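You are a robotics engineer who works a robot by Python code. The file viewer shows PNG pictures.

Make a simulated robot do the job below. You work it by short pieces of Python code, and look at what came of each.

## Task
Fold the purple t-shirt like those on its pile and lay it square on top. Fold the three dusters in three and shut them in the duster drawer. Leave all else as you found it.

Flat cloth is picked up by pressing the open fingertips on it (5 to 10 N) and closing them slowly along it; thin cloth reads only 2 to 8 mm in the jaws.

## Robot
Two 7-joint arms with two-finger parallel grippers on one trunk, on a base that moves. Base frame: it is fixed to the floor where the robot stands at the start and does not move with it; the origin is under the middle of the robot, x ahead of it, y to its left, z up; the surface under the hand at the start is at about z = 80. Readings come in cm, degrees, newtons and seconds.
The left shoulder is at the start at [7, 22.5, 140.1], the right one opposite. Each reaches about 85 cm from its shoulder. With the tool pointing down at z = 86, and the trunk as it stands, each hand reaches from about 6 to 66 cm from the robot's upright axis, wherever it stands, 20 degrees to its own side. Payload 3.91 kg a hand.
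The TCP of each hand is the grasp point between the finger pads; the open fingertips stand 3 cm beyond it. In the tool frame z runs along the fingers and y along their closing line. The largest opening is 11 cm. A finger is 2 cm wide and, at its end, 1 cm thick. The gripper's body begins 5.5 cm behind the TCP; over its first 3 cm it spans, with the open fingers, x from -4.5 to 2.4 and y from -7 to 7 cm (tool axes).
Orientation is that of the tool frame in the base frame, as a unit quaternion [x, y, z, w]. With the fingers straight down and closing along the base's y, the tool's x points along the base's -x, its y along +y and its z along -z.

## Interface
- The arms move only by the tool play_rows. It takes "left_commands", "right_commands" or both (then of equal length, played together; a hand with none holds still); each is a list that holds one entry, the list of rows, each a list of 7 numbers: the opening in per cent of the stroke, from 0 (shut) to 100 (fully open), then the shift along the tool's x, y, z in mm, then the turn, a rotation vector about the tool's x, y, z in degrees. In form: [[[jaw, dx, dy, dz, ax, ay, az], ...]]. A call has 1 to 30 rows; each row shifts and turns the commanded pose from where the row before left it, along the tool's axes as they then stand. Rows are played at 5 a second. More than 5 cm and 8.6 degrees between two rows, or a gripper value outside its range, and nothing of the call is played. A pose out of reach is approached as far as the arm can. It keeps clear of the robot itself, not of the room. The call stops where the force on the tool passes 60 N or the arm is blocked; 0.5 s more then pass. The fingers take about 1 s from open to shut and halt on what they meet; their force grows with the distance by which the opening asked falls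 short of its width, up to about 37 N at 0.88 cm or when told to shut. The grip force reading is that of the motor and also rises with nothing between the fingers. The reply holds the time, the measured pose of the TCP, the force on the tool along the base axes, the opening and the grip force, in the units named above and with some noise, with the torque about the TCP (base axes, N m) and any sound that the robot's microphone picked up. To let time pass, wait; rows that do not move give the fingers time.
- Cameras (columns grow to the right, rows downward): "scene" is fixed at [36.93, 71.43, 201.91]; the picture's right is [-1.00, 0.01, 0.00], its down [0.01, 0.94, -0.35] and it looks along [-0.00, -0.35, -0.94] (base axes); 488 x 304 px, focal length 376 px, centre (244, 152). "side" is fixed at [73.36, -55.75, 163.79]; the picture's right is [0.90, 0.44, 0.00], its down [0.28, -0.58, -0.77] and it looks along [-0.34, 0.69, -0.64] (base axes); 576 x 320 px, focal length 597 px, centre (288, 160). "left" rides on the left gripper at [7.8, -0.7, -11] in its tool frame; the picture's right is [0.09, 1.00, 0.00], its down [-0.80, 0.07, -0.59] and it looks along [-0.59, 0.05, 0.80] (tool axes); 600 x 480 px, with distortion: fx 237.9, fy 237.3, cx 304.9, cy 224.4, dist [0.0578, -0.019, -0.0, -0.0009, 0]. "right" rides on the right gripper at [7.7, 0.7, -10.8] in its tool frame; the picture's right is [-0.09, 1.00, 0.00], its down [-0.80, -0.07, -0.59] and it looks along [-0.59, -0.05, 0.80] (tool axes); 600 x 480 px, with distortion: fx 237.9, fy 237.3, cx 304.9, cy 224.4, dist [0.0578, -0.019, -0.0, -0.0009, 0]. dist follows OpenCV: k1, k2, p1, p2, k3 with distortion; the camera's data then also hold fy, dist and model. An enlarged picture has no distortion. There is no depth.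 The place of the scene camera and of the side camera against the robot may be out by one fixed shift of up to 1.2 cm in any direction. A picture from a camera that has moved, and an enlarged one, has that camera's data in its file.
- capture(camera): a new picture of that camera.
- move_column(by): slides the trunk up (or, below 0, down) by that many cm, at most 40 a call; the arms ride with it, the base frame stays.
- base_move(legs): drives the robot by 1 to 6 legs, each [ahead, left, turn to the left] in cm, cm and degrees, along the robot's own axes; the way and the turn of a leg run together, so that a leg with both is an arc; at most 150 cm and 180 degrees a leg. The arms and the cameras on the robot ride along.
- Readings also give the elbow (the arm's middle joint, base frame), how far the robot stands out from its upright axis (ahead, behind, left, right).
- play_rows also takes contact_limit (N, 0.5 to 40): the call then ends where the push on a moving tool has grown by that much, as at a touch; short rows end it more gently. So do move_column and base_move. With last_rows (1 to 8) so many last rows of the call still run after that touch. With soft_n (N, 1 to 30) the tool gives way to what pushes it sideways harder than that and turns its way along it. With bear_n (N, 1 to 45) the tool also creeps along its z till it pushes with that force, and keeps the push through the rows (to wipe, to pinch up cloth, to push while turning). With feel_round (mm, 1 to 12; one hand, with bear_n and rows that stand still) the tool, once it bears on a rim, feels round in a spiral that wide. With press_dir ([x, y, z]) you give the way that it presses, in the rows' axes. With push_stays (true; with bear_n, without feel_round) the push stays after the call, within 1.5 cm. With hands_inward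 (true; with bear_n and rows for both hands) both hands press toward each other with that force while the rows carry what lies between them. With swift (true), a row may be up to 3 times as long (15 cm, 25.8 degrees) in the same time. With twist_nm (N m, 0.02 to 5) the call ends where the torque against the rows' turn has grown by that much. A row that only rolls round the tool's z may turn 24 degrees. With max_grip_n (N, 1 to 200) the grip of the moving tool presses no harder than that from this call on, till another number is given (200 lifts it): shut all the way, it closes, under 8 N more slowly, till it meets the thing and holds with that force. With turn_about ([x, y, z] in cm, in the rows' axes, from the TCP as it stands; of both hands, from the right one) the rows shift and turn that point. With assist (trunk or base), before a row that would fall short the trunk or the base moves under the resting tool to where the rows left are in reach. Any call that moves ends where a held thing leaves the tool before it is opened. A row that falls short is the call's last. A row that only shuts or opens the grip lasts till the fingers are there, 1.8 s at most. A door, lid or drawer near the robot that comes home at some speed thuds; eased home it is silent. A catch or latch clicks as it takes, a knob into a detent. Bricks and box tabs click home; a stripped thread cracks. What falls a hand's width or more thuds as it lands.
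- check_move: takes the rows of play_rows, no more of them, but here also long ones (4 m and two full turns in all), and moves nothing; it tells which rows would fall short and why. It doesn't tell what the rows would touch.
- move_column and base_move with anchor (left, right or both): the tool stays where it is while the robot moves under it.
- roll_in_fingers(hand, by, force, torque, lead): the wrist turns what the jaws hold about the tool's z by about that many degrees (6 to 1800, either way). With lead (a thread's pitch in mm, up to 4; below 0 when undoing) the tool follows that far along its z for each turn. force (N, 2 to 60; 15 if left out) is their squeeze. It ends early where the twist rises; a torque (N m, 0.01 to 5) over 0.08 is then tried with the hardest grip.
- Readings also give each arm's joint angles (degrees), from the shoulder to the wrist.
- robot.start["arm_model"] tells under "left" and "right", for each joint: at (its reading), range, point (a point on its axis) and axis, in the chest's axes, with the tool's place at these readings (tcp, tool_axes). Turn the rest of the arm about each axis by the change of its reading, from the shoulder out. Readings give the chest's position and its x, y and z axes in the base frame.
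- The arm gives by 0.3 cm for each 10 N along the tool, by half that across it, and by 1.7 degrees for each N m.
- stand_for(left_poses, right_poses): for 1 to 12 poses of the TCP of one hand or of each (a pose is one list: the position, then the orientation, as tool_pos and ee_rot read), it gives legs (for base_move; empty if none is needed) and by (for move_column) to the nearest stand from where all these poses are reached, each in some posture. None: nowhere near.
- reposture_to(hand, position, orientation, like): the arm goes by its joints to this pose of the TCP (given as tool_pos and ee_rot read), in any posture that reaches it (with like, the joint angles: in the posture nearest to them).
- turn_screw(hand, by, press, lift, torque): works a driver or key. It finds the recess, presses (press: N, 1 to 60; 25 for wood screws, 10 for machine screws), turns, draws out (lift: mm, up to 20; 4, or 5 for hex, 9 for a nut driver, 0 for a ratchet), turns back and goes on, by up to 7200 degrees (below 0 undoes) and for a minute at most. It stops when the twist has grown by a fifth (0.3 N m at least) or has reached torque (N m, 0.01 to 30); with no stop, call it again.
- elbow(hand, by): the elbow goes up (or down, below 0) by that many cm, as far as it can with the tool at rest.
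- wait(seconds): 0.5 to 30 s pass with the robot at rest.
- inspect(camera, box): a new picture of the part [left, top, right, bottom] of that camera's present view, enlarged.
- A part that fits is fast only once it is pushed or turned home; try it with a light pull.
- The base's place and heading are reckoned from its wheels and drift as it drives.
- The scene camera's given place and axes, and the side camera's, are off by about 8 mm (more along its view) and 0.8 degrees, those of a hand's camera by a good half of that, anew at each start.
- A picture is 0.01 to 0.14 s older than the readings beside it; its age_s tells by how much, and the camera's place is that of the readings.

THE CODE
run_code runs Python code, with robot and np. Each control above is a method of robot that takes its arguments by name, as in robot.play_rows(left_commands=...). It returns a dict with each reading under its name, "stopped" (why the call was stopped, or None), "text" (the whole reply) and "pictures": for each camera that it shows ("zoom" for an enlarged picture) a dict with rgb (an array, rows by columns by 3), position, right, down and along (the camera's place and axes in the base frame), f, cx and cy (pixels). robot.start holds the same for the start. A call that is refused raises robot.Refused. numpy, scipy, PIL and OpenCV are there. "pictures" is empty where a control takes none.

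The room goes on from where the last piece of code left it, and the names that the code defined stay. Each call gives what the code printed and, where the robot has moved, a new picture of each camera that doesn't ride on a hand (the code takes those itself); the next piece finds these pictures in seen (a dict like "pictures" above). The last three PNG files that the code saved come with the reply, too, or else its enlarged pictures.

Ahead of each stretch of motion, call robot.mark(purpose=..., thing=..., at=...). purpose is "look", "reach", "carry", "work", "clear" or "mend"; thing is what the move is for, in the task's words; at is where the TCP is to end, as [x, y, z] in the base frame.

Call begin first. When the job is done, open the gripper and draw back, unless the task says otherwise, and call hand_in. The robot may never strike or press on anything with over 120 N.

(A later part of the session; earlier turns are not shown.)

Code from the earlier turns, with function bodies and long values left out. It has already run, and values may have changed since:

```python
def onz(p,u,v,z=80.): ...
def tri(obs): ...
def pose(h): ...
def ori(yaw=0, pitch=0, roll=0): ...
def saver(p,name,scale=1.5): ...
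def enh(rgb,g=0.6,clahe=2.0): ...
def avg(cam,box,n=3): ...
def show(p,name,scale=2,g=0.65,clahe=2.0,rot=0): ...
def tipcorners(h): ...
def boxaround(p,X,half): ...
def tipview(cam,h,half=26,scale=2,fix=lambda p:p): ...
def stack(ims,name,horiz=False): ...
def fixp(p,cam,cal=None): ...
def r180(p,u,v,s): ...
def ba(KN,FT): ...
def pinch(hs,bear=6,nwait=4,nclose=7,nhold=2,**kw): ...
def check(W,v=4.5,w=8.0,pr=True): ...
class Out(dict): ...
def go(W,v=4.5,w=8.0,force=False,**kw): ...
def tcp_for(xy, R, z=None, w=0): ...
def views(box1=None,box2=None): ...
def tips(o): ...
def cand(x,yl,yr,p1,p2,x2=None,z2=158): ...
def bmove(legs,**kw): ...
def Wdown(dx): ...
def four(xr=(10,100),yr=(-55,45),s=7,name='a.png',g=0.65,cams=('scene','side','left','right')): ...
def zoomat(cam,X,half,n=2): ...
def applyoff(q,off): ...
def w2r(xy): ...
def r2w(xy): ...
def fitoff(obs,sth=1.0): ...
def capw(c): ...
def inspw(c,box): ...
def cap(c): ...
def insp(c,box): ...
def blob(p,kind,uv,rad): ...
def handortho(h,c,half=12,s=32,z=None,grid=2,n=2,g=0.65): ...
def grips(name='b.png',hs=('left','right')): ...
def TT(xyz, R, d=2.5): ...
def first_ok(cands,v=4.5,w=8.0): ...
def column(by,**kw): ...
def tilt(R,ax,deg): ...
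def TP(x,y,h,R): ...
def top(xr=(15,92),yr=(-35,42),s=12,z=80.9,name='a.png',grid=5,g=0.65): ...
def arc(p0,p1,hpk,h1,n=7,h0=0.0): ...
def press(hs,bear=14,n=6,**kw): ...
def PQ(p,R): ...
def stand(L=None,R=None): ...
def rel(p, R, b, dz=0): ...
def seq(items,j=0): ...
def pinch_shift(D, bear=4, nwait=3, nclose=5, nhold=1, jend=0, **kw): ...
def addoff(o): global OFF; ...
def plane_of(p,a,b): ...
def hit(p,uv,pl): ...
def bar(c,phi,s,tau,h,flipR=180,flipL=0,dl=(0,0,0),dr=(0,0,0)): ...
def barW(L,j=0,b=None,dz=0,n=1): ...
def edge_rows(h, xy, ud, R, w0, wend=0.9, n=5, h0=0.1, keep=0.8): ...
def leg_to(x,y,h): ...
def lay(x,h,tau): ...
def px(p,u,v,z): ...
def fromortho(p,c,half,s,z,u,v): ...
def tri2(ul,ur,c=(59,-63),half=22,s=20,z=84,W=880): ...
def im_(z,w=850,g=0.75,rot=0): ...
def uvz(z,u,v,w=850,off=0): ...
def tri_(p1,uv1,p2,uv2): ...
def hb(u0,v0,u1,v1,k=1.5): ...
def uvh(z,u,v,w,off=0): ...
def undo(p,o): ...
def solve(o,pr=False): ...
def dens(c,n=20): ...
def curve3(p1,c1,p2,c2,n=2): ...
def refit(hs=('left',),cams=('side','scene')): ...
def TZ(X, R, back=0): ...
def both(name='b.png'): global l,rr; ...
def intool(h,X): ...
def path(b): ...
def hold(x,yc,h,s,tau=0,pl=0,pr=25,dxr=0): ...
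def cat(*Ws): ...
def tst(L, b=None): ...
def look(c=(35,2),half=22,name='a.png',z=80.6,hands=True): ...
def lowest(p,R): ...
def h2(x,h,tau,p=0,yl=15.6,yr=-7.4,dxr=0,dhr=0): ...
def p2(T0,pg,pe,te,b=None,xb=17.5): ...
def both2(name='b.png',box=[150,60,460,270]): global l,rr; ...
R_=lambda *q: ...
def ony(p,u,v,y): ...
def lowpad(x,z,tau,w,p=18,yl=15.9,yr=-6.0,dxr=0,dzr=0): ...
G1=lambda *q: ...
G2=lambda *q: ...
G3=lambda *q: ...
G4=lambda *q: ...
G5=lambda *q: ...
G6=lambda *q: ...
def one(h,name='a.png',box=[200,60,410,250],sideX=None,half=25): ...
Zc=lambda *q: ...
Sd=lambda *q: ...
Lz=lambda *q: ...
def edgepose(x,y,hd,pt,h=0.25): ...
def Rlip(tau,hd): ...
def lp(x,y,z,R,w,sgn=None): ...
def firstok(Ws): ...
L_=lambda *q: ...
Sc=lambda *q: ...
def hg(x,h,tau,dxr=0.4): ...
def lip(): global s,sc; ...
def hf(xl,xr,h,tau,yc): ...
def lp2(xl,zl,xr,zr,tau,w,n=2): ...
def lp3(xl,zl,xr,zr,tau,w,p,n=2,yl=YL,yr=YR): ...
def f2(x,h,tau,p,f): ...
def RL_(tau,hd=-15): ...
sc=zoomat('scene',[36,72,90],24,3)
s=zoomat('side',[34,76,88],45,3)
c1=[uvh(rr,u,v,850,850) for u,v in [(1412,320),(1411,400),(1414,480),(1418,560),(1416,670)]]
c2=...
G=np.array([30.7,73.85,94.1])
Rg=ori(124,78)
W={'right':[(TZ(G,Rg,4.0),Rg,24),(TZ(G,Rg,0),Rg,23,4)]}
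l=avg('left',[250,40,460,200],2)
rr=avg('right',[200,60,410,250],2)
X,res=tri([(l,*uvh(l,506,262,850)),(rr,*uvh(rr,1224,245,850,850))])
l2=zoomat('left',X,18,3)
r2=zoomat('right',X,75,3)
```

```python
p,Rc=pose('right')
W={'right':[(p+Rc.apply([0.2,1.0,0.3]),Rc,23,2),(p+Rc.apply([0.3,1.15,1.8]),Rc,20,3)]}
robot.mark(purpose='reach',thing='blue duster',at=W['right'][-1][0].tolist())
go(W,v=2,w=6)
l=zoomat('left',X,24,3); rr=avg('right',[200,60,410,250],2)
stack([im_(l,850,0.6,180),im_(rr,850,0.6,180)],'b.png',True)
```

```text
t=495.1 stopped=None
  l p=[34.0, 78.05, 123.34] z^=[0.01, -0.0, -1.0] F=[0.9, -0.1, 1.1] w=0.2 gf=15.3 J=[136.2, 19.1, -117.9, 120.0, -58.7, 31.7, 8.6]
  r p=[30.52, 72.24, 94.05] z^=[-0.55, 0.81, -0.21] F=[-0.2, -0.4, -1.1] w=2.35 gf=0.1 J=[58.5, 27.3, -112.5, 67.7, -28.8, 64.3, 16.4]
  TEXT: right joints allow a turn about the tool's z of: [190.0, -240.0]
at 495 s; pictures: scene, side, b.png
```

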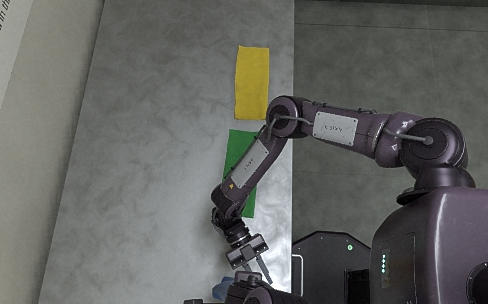

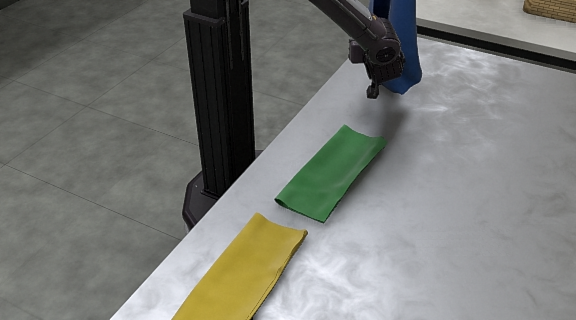

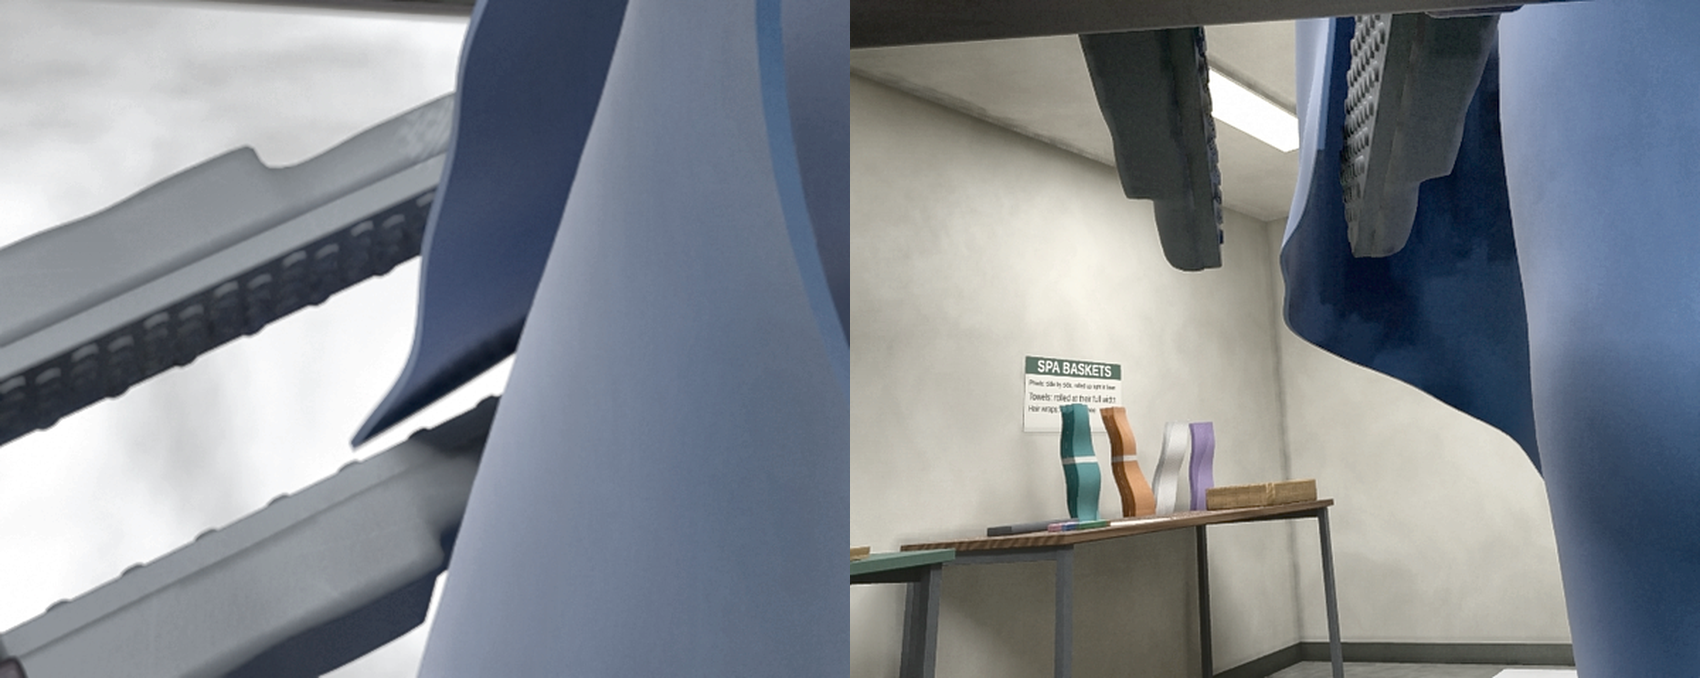

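```python
X,res=tri([(l,*uvh(l,353,447,850)),(rr,*uvh(rr,1318,150,850,850))]); t=intool('right',X); print(X.round(2),np.round(res,2),'in right tool',t.round(2))
YD=74.0
Ra,Rb,Rc_,Rd=ori(-160,8),ori(115,65),ori(-125,18),ori(100,45)
WS=barW([((TP(33,81.5,40,Ra),Ra),(TP(30,68.5,17.3,Rb),Rb)),((TP(32,85,38,Rc_),Rc_),(TP(31,62.5,25,Rd),Rd)),hold(31,YD,35.5,26,0,28,28)])
for h in WS: WS[h].append((None,None,0,4))
ok=check(WS,v=3,w=6)
if ok and t[2]<-1.3 and abs(t[0])<1.0:
    r=go({'right':[(None,None,0,3),(None,None,0,5)]},max_grip_n=14)
    if 0.12<r['right_grip_width']<0.45:
        robot.mark(purpose='work',thing='blue duster',at=WS['right'][2][0].tolist())
        go(WS,v=3,w=6)
    l=avg('left',[100,0,500,290],2); rr=avg('right',[100,0,500,290],2)
    stack([im_(l,850,0.6,180),im_(rr,850,0.6,180)],'b.png',True)
    s=avg('side',[270,0,480,130],2); im_(s,1000,0.6).save('a.png')
```

```text
[30.99 72.25 93.09] [0.05 0.05] in right tool [ 0.99 -0.39 -3.05]
CHECK: every row is in reach
t=499.2 stopped=None
  l p=[34.02, 78.05, 123.33] z^=[0.01, -0.0, -1.0] F=[0.8, 0.1, 1.3] w=0.2 gf=14.8 J=[136.2, 19.1, -117.9, 120.0, -58.7, 31.7, 8.6]
  r p=[30.54, 72.22, 94.05] z^=[-0.55, 0.81, -0.21] F=[-1.2, 0.1, -1.8] w=0.2 gf=14.3 J=[58.6, 27.4, -112.5, 67.8, -28.9, 64.0, 16.4]
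  TEXT: right joints allow a turn about the tool's z of: [190.0, -240.0]
t=504.4 stopped=None
  l p=[31.02, 88.32, 118.47] z^=[0.0, -0.47, -0.88] F=[1.2, -0.9, 1.6] w=0.2 gf=15.3 J=[122.9, 70.5, -121.4, 135.9, -56.3, 18.8, 68.6]
  r p=[30.93, 59.69, 118.53] z^=[0.0, 0.47, -0.88] F=[-0.6, 0.5, -0.3] w=0.2 gf=14.9 J=[94.9, 72.0, -90.4, 135.9, -65.6, 15.4, 69.0]
  TEXT: left joints allow a turn about the tool's z of: [240.0, -100.0] | right joints allow a turn about the tool's z of: [100.0, -240.0]
at 505 s; pictures: scene, side, b.png, a.png
```

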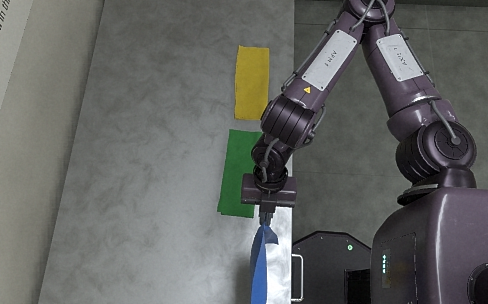

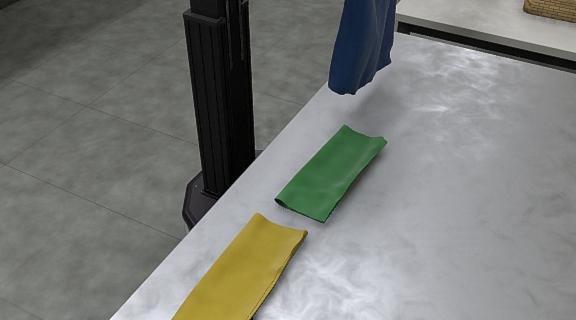

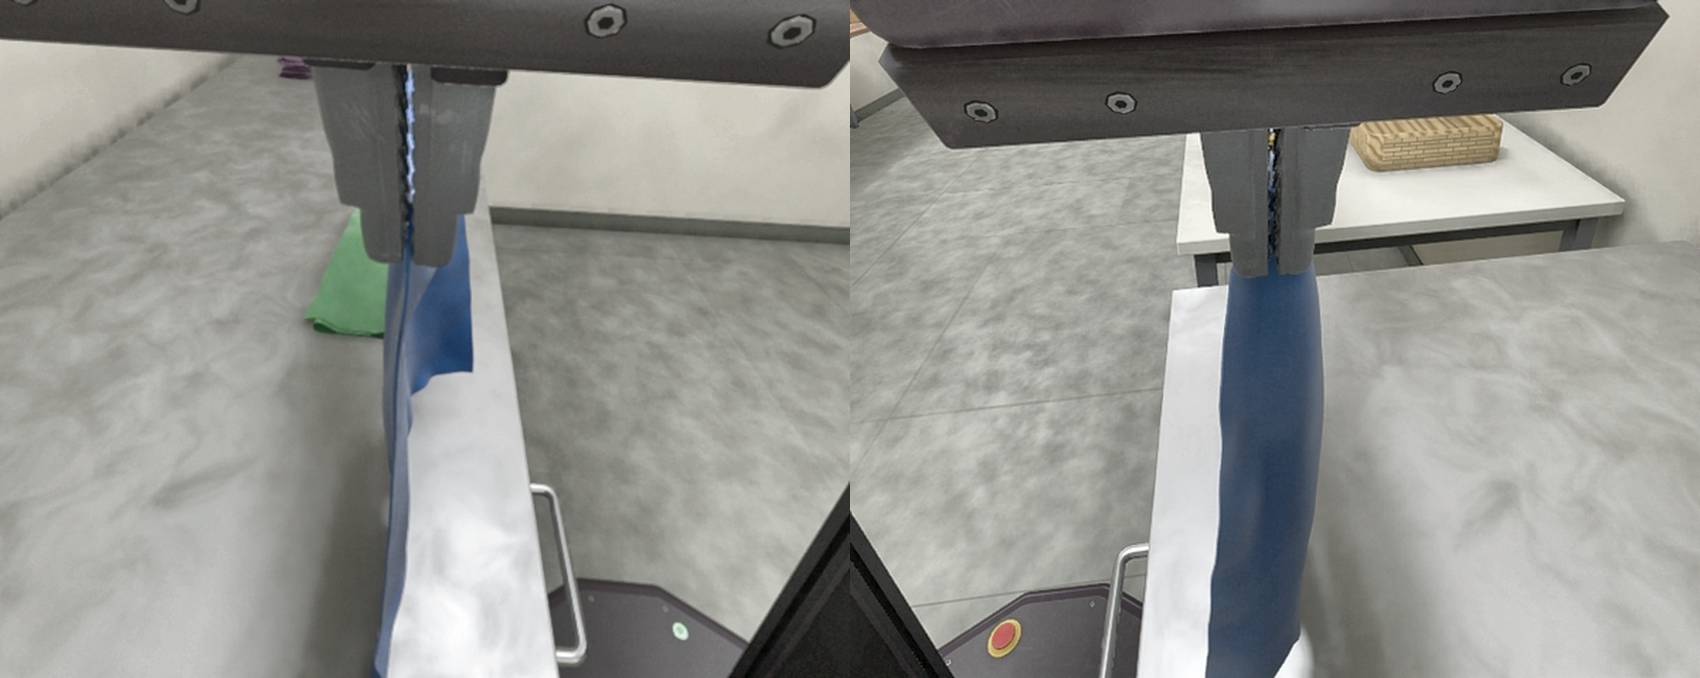

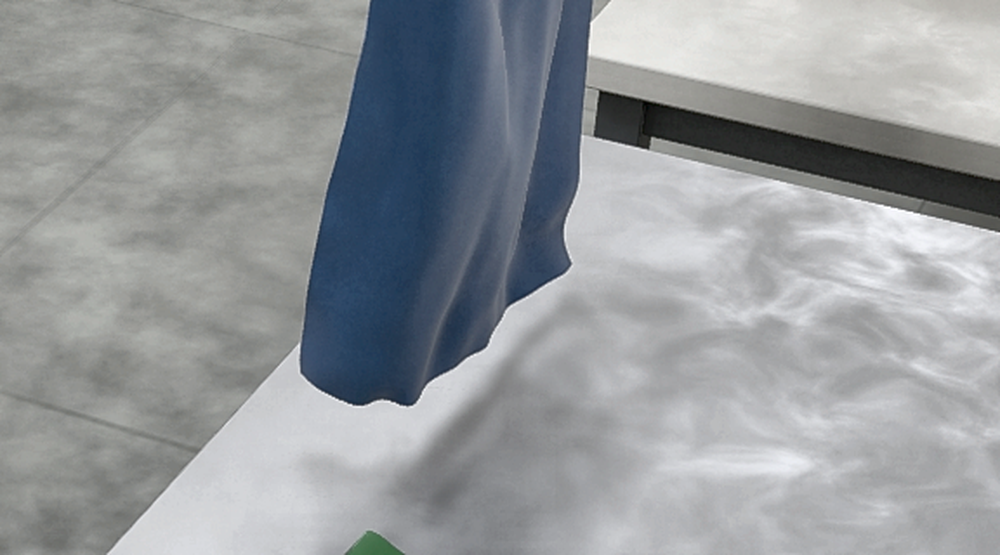

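```python
sc=zoomat('scene',[31,66,112],26,3); im_(sc,1000,0.6).save('a.png')
l=avg('left',[230,0,400,200],2); rr=avg('right',[240,100,370,220],2)
stack([im_(l,750,0.6,180),im_(rr,850,0.6,180)],'b.png',True)
```

```text
at 506 s; pictures: a.png, b.png
```

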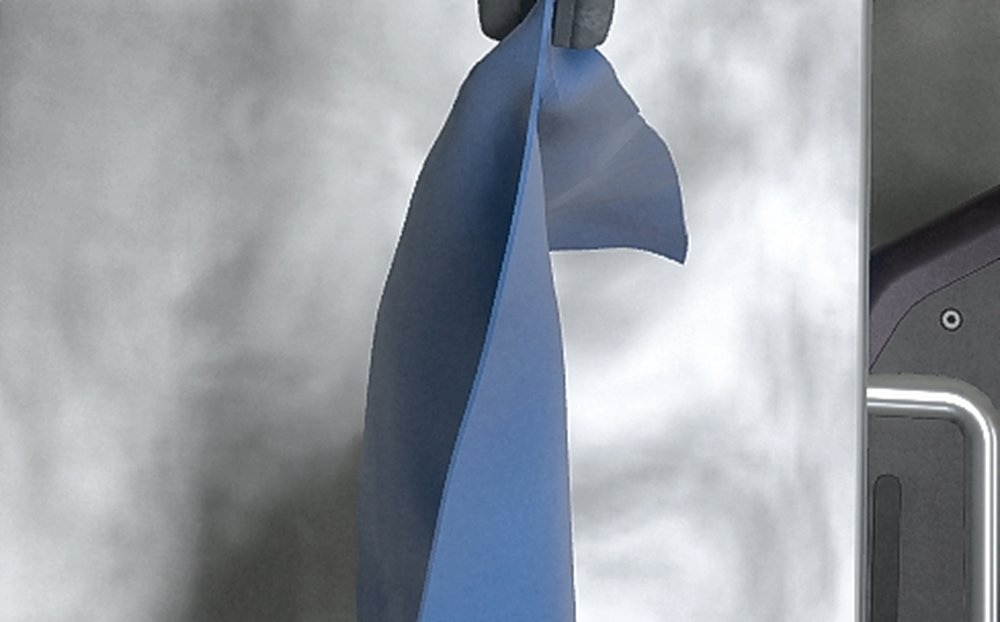

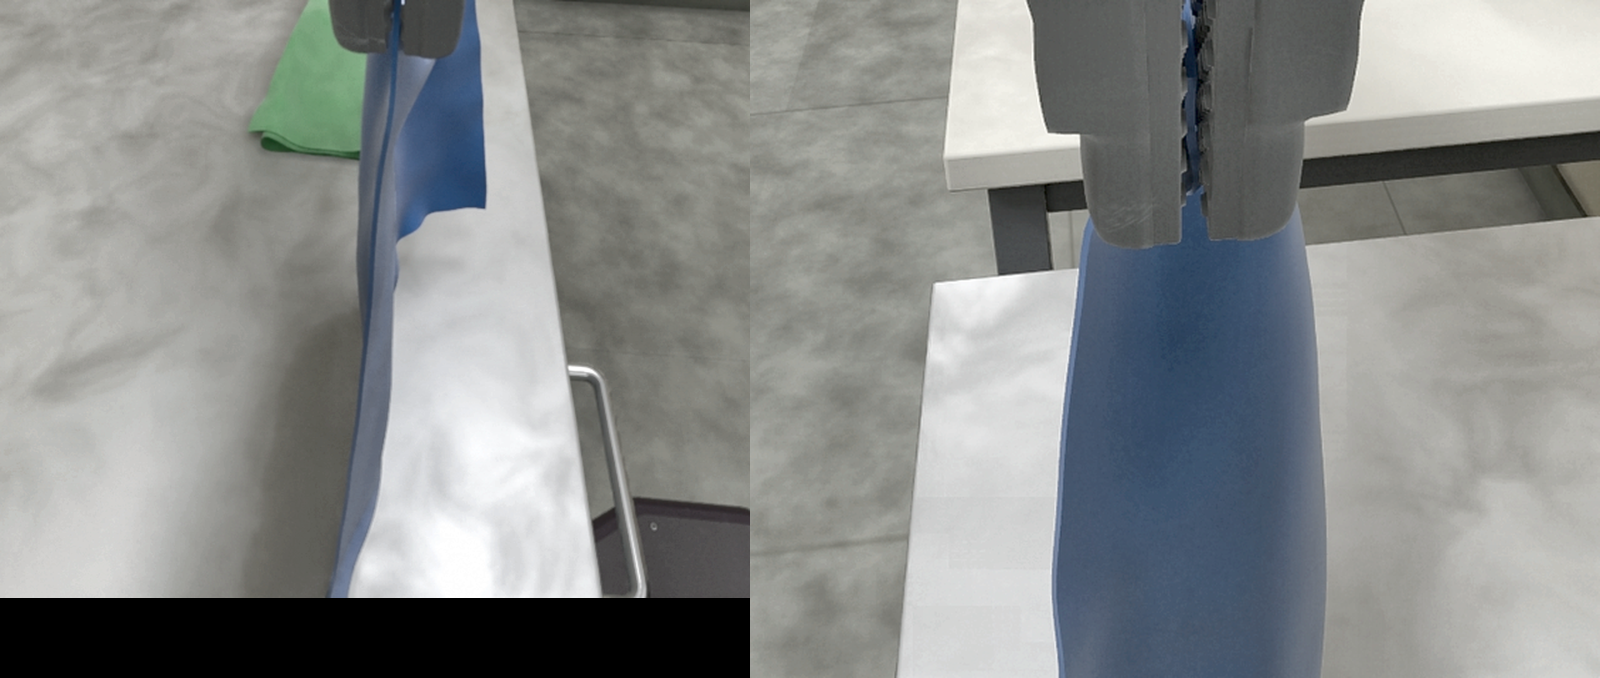

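```python
def hold2(x,h,tau,pl=28,pr=0,s=27.8,dn=2.2,yc=None,dxr=0,dhr=0):
    yc=YD if yc is None else yc
    Rl=tilt(ori(-90,pl),[0,-1,0],tau); Rr_=tilt(ori(90,pr),[0,-1,0],tau); t=np.radians(tau)
    return (TP(x,yc+s/2,h,Rl),Rl),(TP(x+dn*np.sin(t)+dxr,yc-s/2,h-dn*np.cos(t)+dhr,Rr_),Rr_)
path=[(27.7,35.8,-12),(16.5,35.8,-28),(16.5,29.8,-28),(25.2,26.3,-25),(33.7,19.8,-20),(41.7,12.8,-12),(49,7.8,-2)]
for pr in (0,5,10):
    print(pr,check(barW([hold2(*q,pr=pr) for q in path]),v=3,w=6))
W=barW([hold2(*path[0],pr=0)],n=5)
for h in W: W[h].append((None,None,0,3))
robot.mark(purpose='work',thing='blue duster',at=W['right'][0][0].tolist())
go(W,v=3,w=6)
sc=zoomat('scene',[28,66,108],30,3); s=avg('side',[270,0,480,130],2); stack([im_(sc,850,0.6),im_(s,850,0.6)],'a.png',True)
l=avg('left',[180,0,450,220],2); rr=avg('right',[180,0,450,220],2)
stack([im_(l,850,0.6,180),im_(rr,850,0.6,180)],'b.png',True)
```

```text
CHECK: every row is in reach
0 True
CHECK: every row is in reach
5 True
CHECK: every row is in reach
10 True
t=509.0 stopped=None
  l p=[28.18, 89.32, 118.69] z^=[-0.18, -0.47, -0.86] F=[0.0, -0.8, -0.1] w=0.2 gf=14.7 J=[122.9, 70.6, -121.4, 134.3, -60.6, 29.6, 71.4]
  r p=[27.85, 59.98, 116.82] z^=[-0.21, -0.01, -0.98] F=[-0.4, -1.6, 1.6] w=0.2 gf=14.5 J=[114.9, 41.2, -110.3, 130.1, -76.3, 23.8, 87.2]
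  TEXT: left joints allow a turn about the tool's z of: [240.0, -100.0] | right joints allow a turn about the tool's z of: [80.0, -260.0]
at 510 s; pictures: scene, side, a.png, b.png
```

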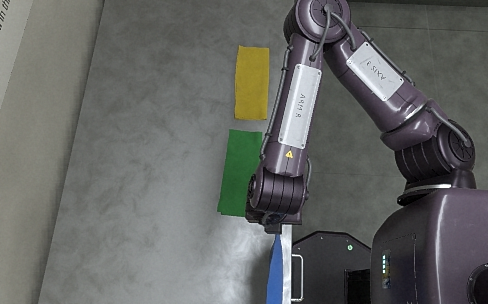

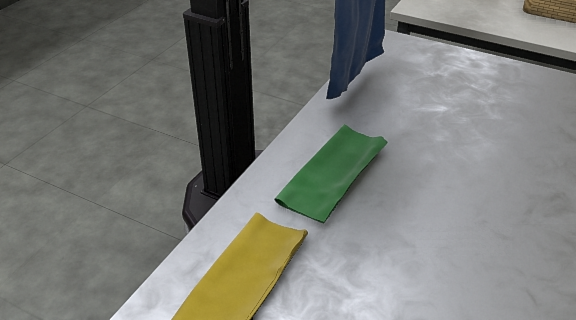

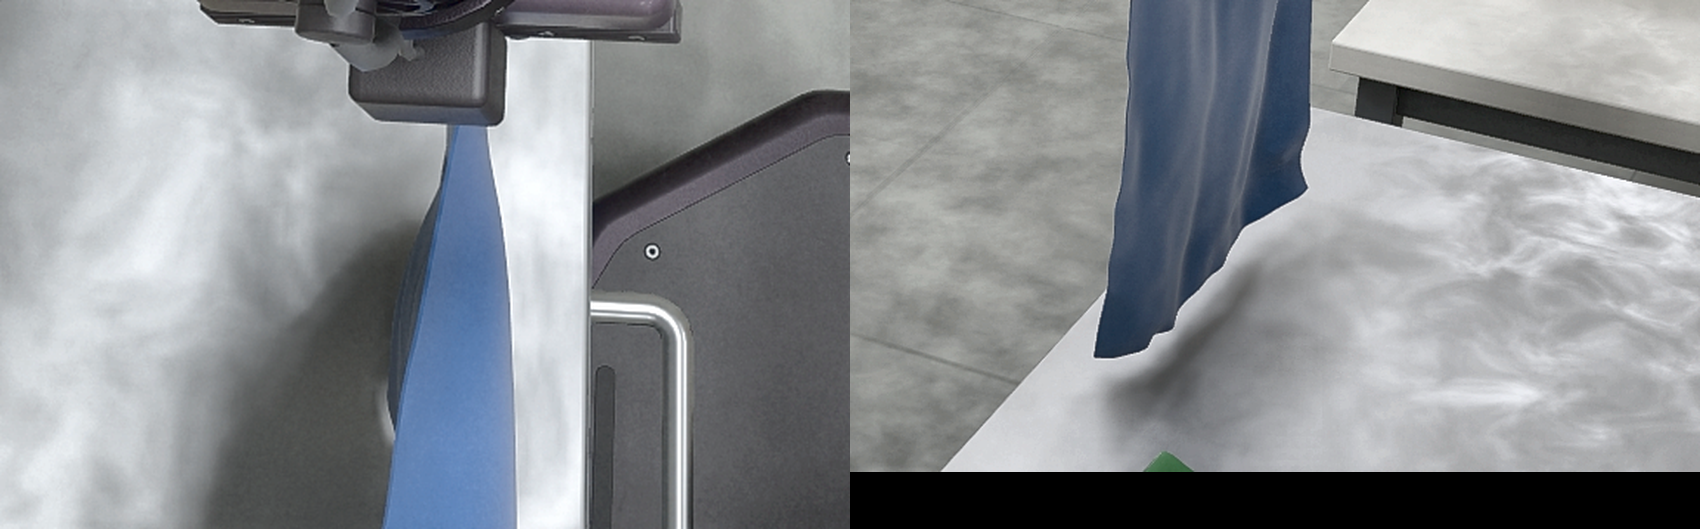

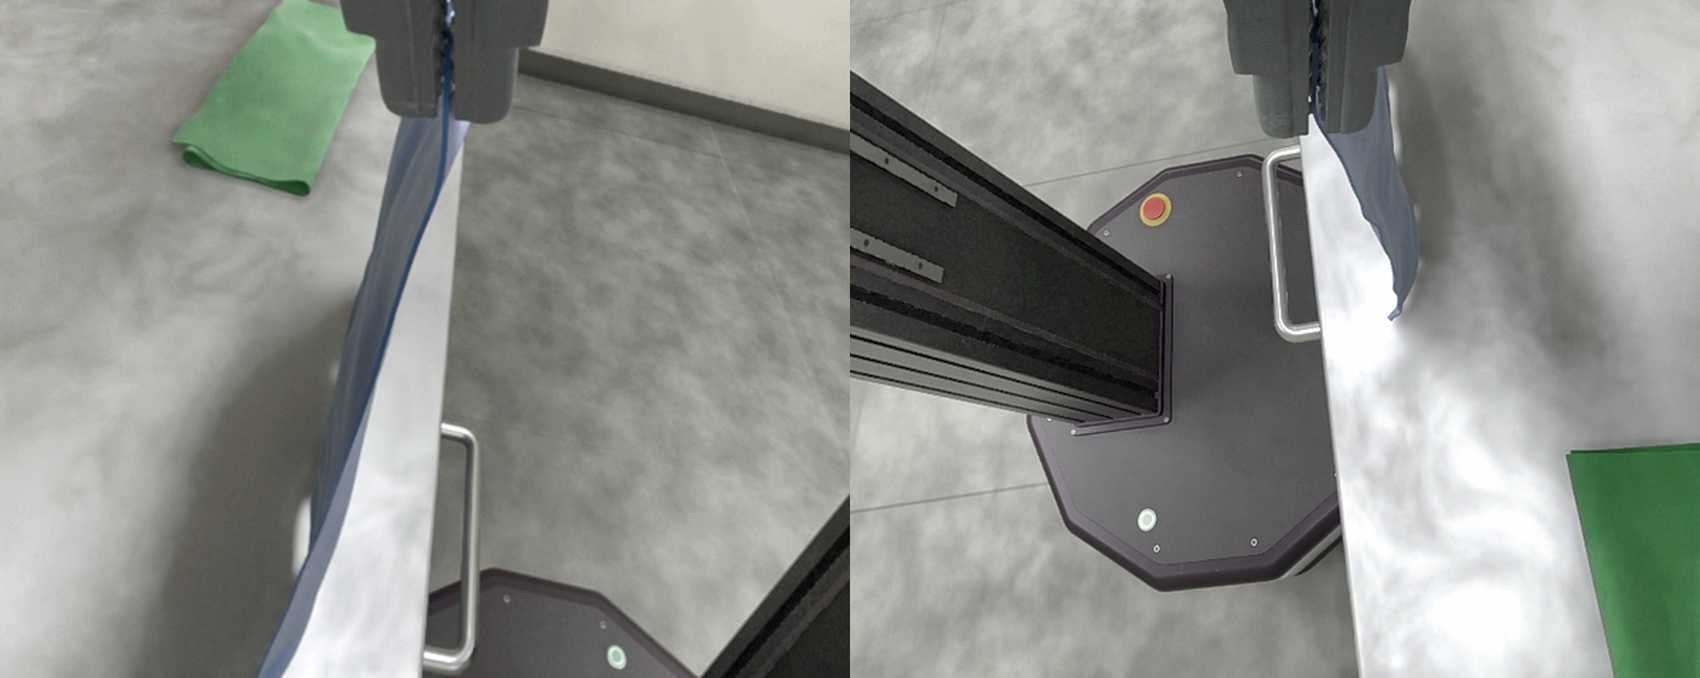

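```python
W=barW([hold2(*q) for q in path[1:6]])
for h in W: W[h].insert(1,(None,None,0,2))
robot.mark(purpose='work',thing='blue duster',at=W['right'][-1][0].tolist())
go(W,v=2.6,w=6)
def lipb():
    global s,sc,l,rr
    s=zoomat('side',[30,YD,81],62,3); sc=zoomat('scene',[26,64,80],36,3); stack([im_(s,1000,0.6),im_(sc,700,0.6)],'a.png',True)
    a=handortho('left',(30,YD+4),half=17,s=25,z=80.3); b=handortho('right',(30,YD-4),half=17,s=25,z=80.3); stack([a,b],'b.png',True)
lipb()
```

```text
t=515.8 stopped=None
  l p=[42.17, 89.33, 95.62] z^=[-0.19, -0.46, -0.87] F=[0.8, -0.1, 1.7] w=0.2 gf=15.2 J=[72.2, 42.9, -103.1, 81.1, -54.9, 19.8, 40.7]
  r p=[41.82, 60.19, 93.89] z^=[-0.21, -0.0, -0.98] F=[-0.8, -1.7, 1.4] w=0.2 gf=14.2 J=[87.0, 19.4, -127.1, 79.1, -57.6, 14.2, 60.9]
  TEXT: left joints allow a turn about the tool's z of: [230.0, -140.0] | right joints allow a turn about the tool's z of: [120.0, -240.0]
at 516 s; pictures: scene, side, a.png, b.png
```

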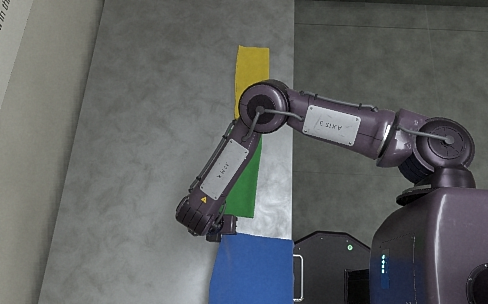

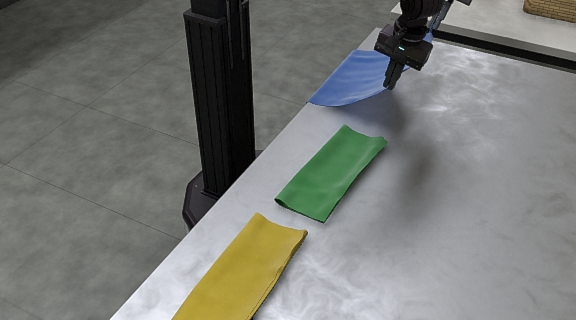

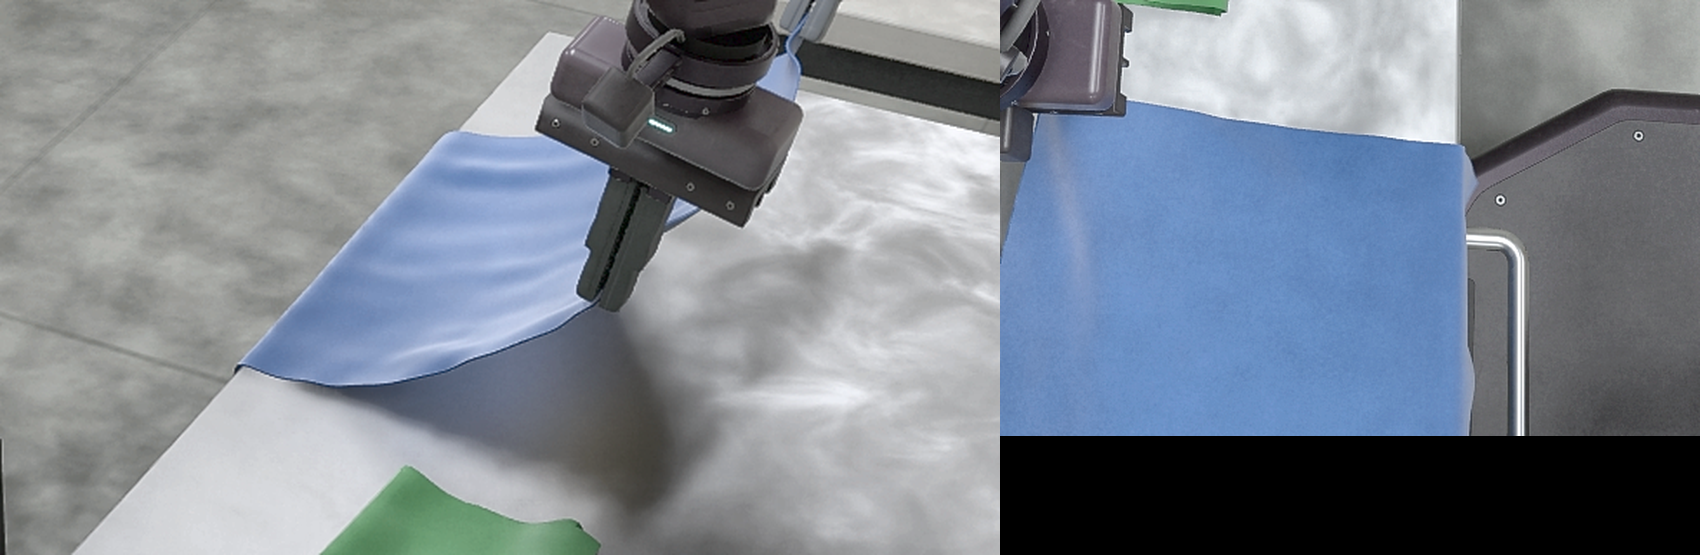

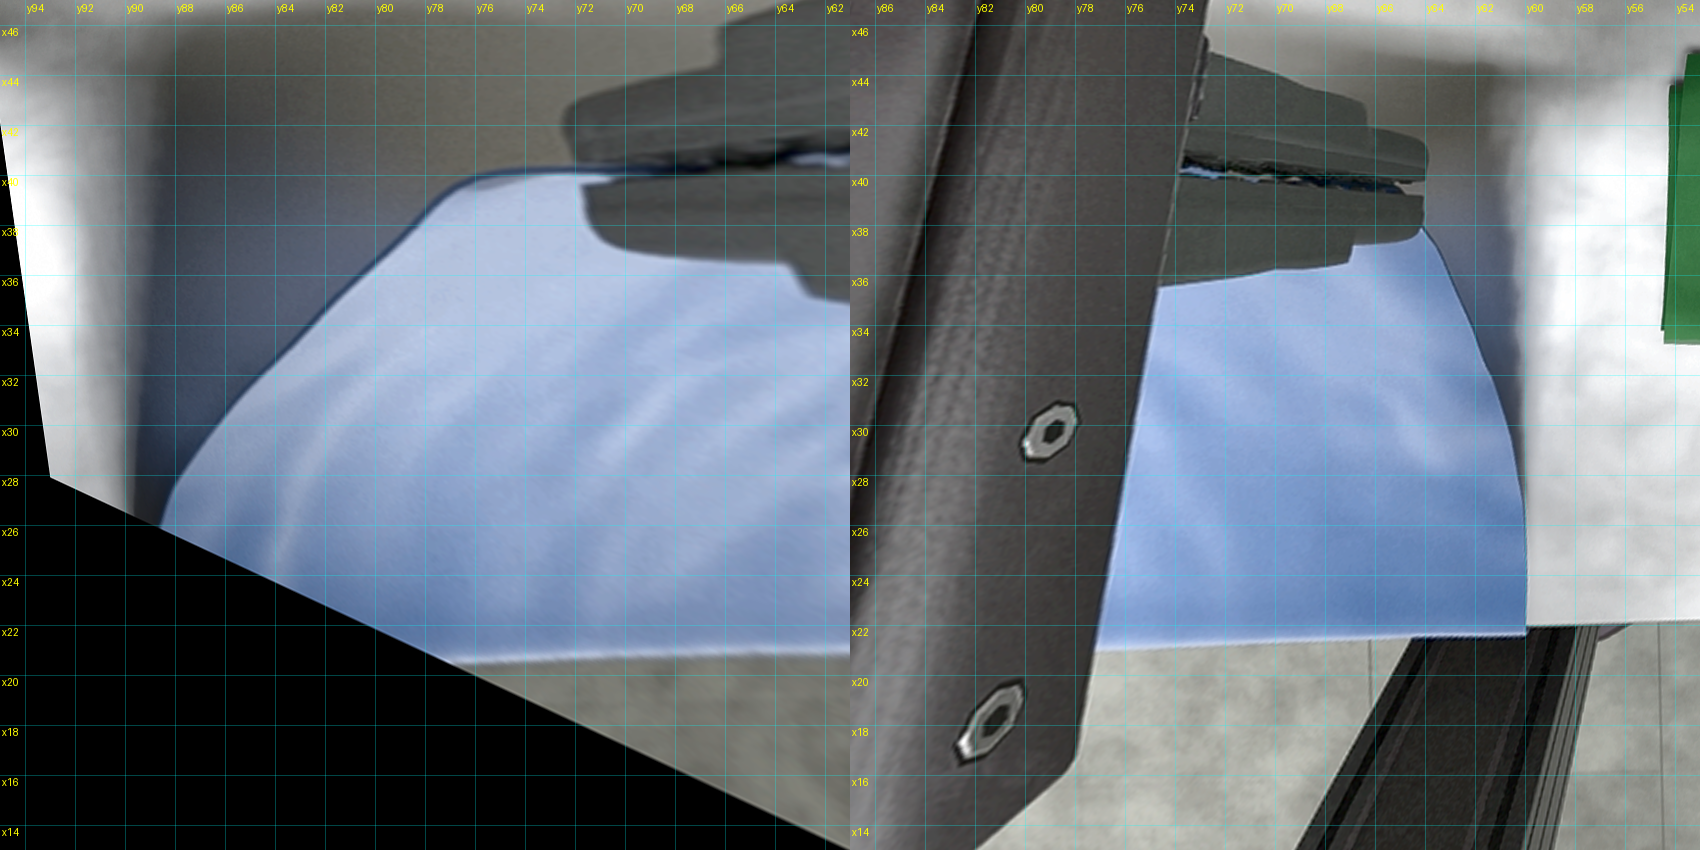

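```python
W=barW([hold2(45.3,10,-8,dxr=0.6),hold2(48.6,7.8,-4,dxr=1.1)])
robot.mark(purpose='work',thing='blue duster',at=W['right'][-1][0].tolist())
go(W,v=2.0,w=6)
s=zoomat('side',[21,YD,80],50,3); sc=zoomat('scene',[22,65,80],30,3); stack([im_(s,1000,0.6),im_(sc,700,0.6)],'a.png',True)
a=handortho('left',(34,YD+2),half=18,s=23,z=80.3); b=handortho('right',(34,YD-2),half=18,s=23,z=80.3); stack([a,b],'b.png',True)
```

```text
t=517.8 stopped=None
  l p=[48.78, 89.35, 90.65] z^=[-0.07, -0.47, -0.88] F=[0.8, -0.6, 1.5] w=0.2 gf=15.0 J=[68.4, 33.1, -104.4, 62.3, -47.2, 21.8, 32.9]
  r p=[49.75, 60.07, 88.86] z^=[-0.07, 0.0, -1.0] F=[-1.5, -2.5, 0.8] w=0.2 gf=14.7 J=[77.1, 12.0, -124.0, 55.1, -54.6, 12.0, 49.8]
  TEXT: left joints allow a turn about the tool's z of: [230.0, -170.0] | right joints allow a turn about the tool's z of: [290.0, -240.0]
at 518 s; pictures: scene, side, a.png, b.png
```

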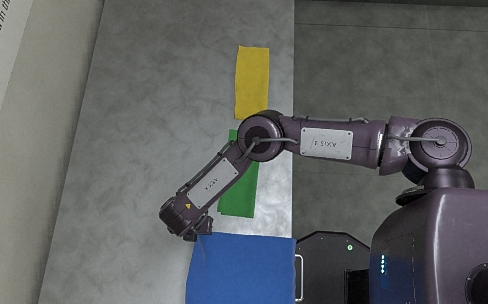

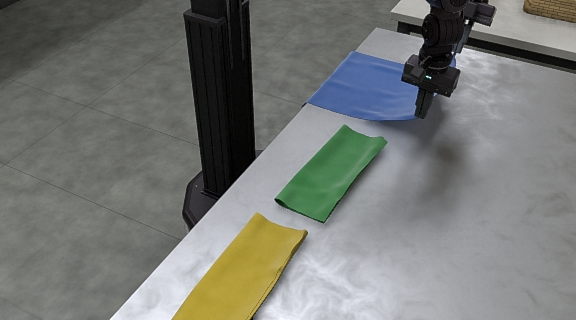

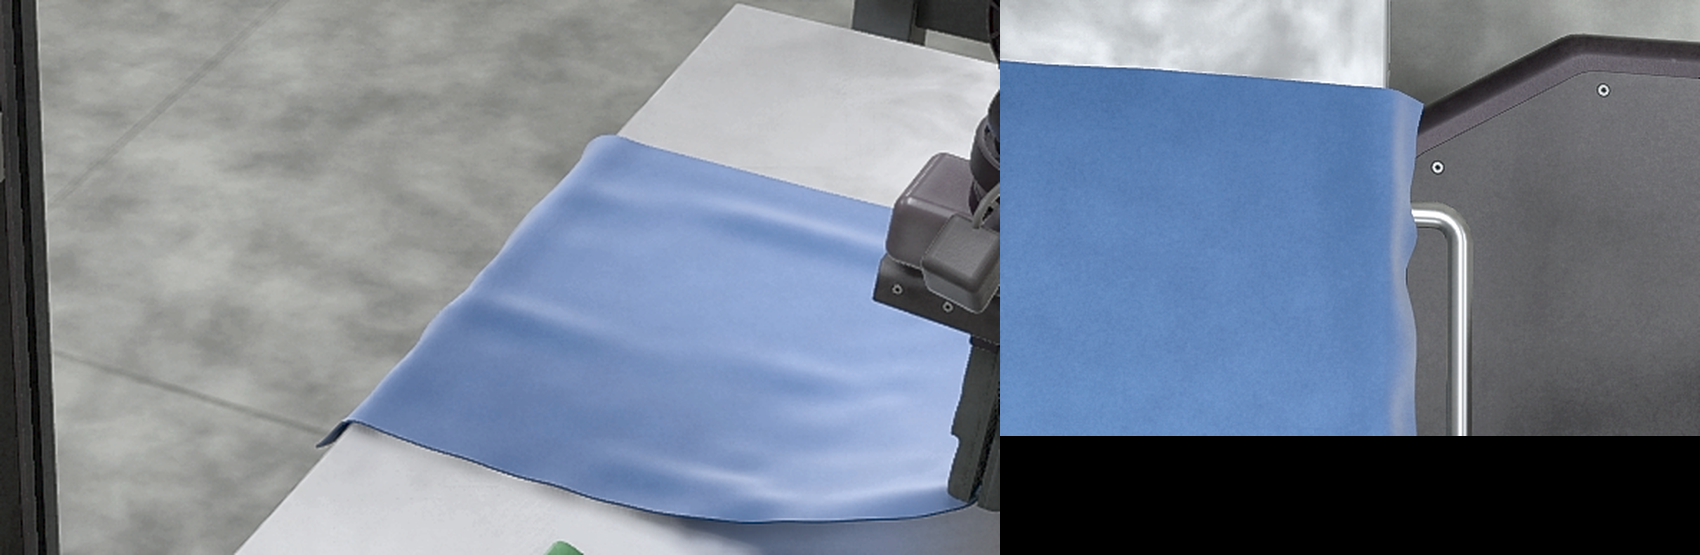

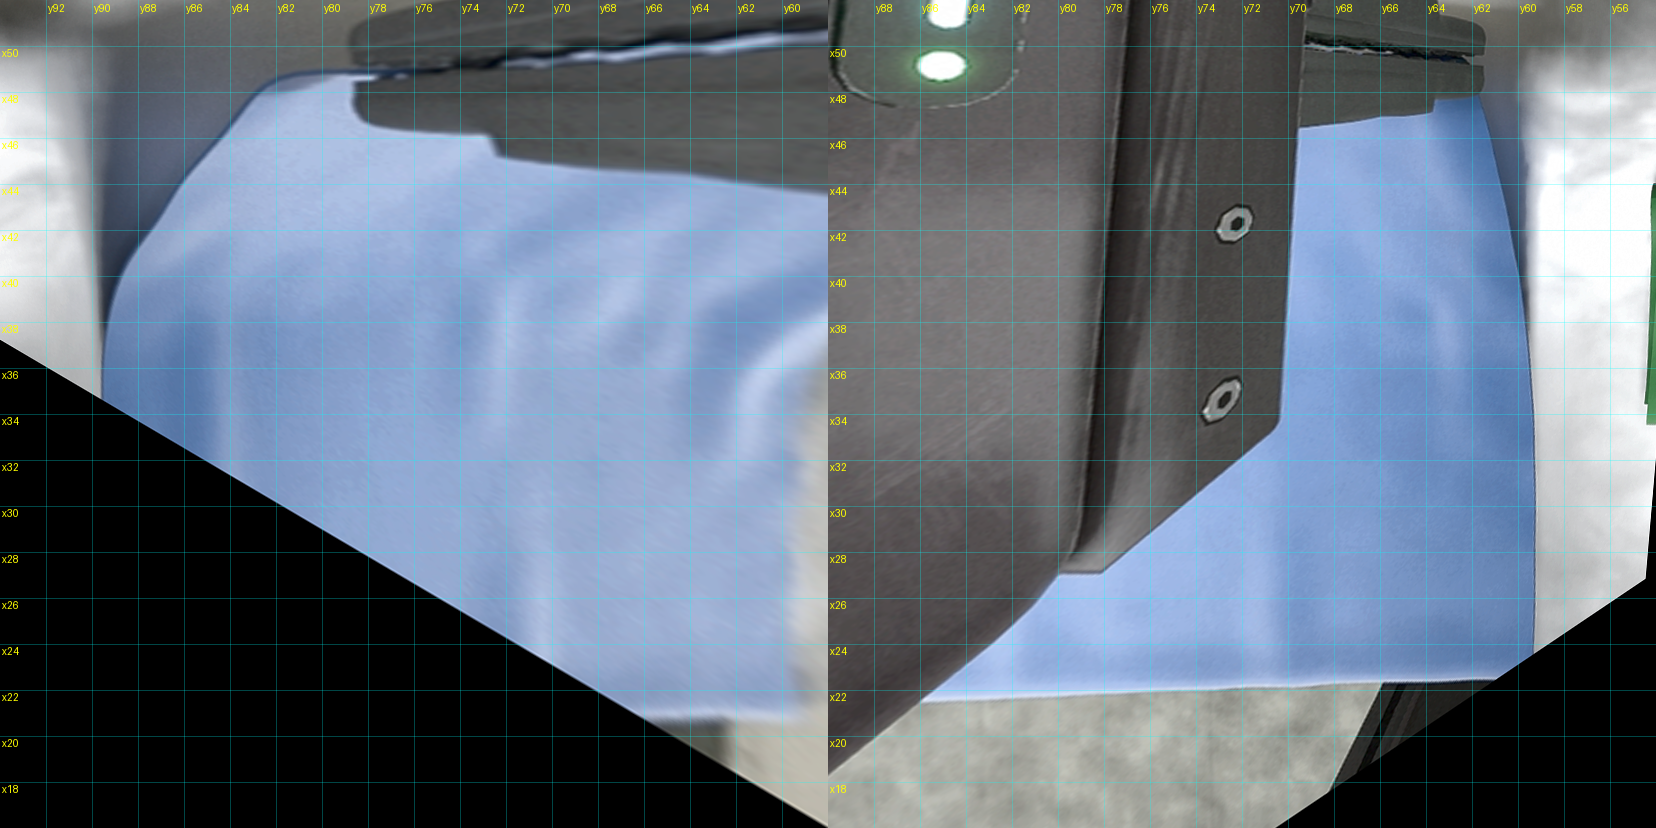

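```python
A,ra=tri([(s,*uvz(s,317,445,1000)),(sc,*uvz(sc,1423,103,700,1000))]); B,rb=tri([(s,*uvz(s,350,421,1000)),(sc,*uvz(sc,1389,89,700,1000))])
print(A.round(2),B.round(2),np.round(ra+rb,2),np.linalg.norm(A-B))
for uv in [(620,134),(738,5),(350,422),(240,548)]: print(onz(s,*uvz(s,*uv,1000),z=80.2).round(2))
sl=zoomat('side',[20,87,80],14,3); sr=zoomat('side',[20.5,60,80],14,3); stack([im_(sl,850,0.6),im_(sr,850,0.6)],'a.png',True)
```

```text
[18.63 59.77 78.13] [20.38 59.49 80.18] [0.04 0.04 0.02 0.02] 2.7036867551356187
[20.63 89.13 80.2 ]
[ 20.61 105.17  80.2 ]
[20.41 59.39 80.2 ]
[20.64 48.66 80.2 ]
at 518 s; pictures: a.png
```

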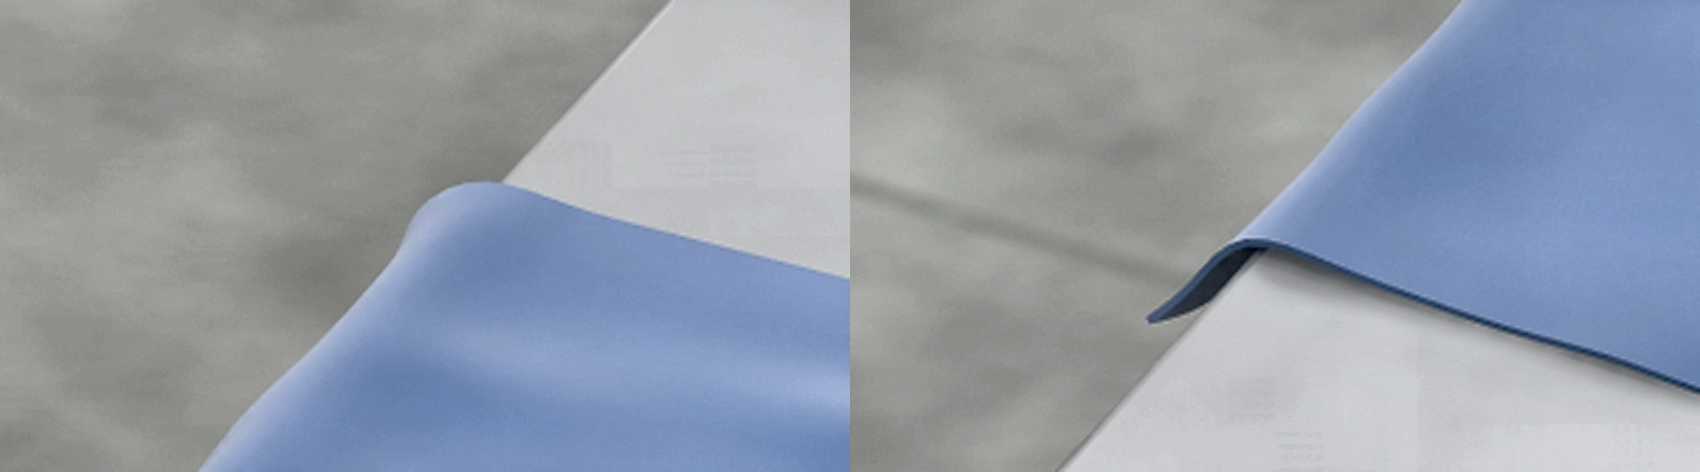

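```python
W=barW([hold2(50.4,7.8,-2,dxr=0.0)],n=4)
robot.mark(purpose='work',thing='blue duster',at=W['right'][-1][0].tolist())
go(W,v=2.0,w=6)
s=zoomat('side',[21,YD,80],50,3); sc=zoomat('scene',[22,65,80],30,3); stack([im_(s,1000,0.6),im_(sc,700,0.6)],'a.png',True)
sl=zoomat('side',[20,87,80],14,3); sr=zoomat('side',[20.5,60,80],14,3); stack([im_(sl,850,0.6),im_(sr,850,0.6)],'b.png',True)
```

```text
t=519.6 stopped=None
  l p=[50.57, 89.32, 90.74] z^=[-0.02, -0.47, -0.88] F=[1.0, -0.4, 1.6] w=0.2 gf=15.1 J=[68.4, 32.1, -104.1, 60.1, -45.7, 21.3, 31.8]
  r p=[50.55, 60.08, 88.9] z^=[-0.04, -0.0, -1.0] F=[-2.4, -1.9, 0.7] w=0.2 gf=14.6 J=[77.2, 12.0, -123.9, 55.3, -53.7, 10.2, 50.1]
  TEXT: left joints allow a turn about the tool's z of: [230.0, -170.0] | right joints allow a turn about the tool's z of: [290.0, -240.0]
at 520 s; pictures: scene, side, a.png, b.png
```

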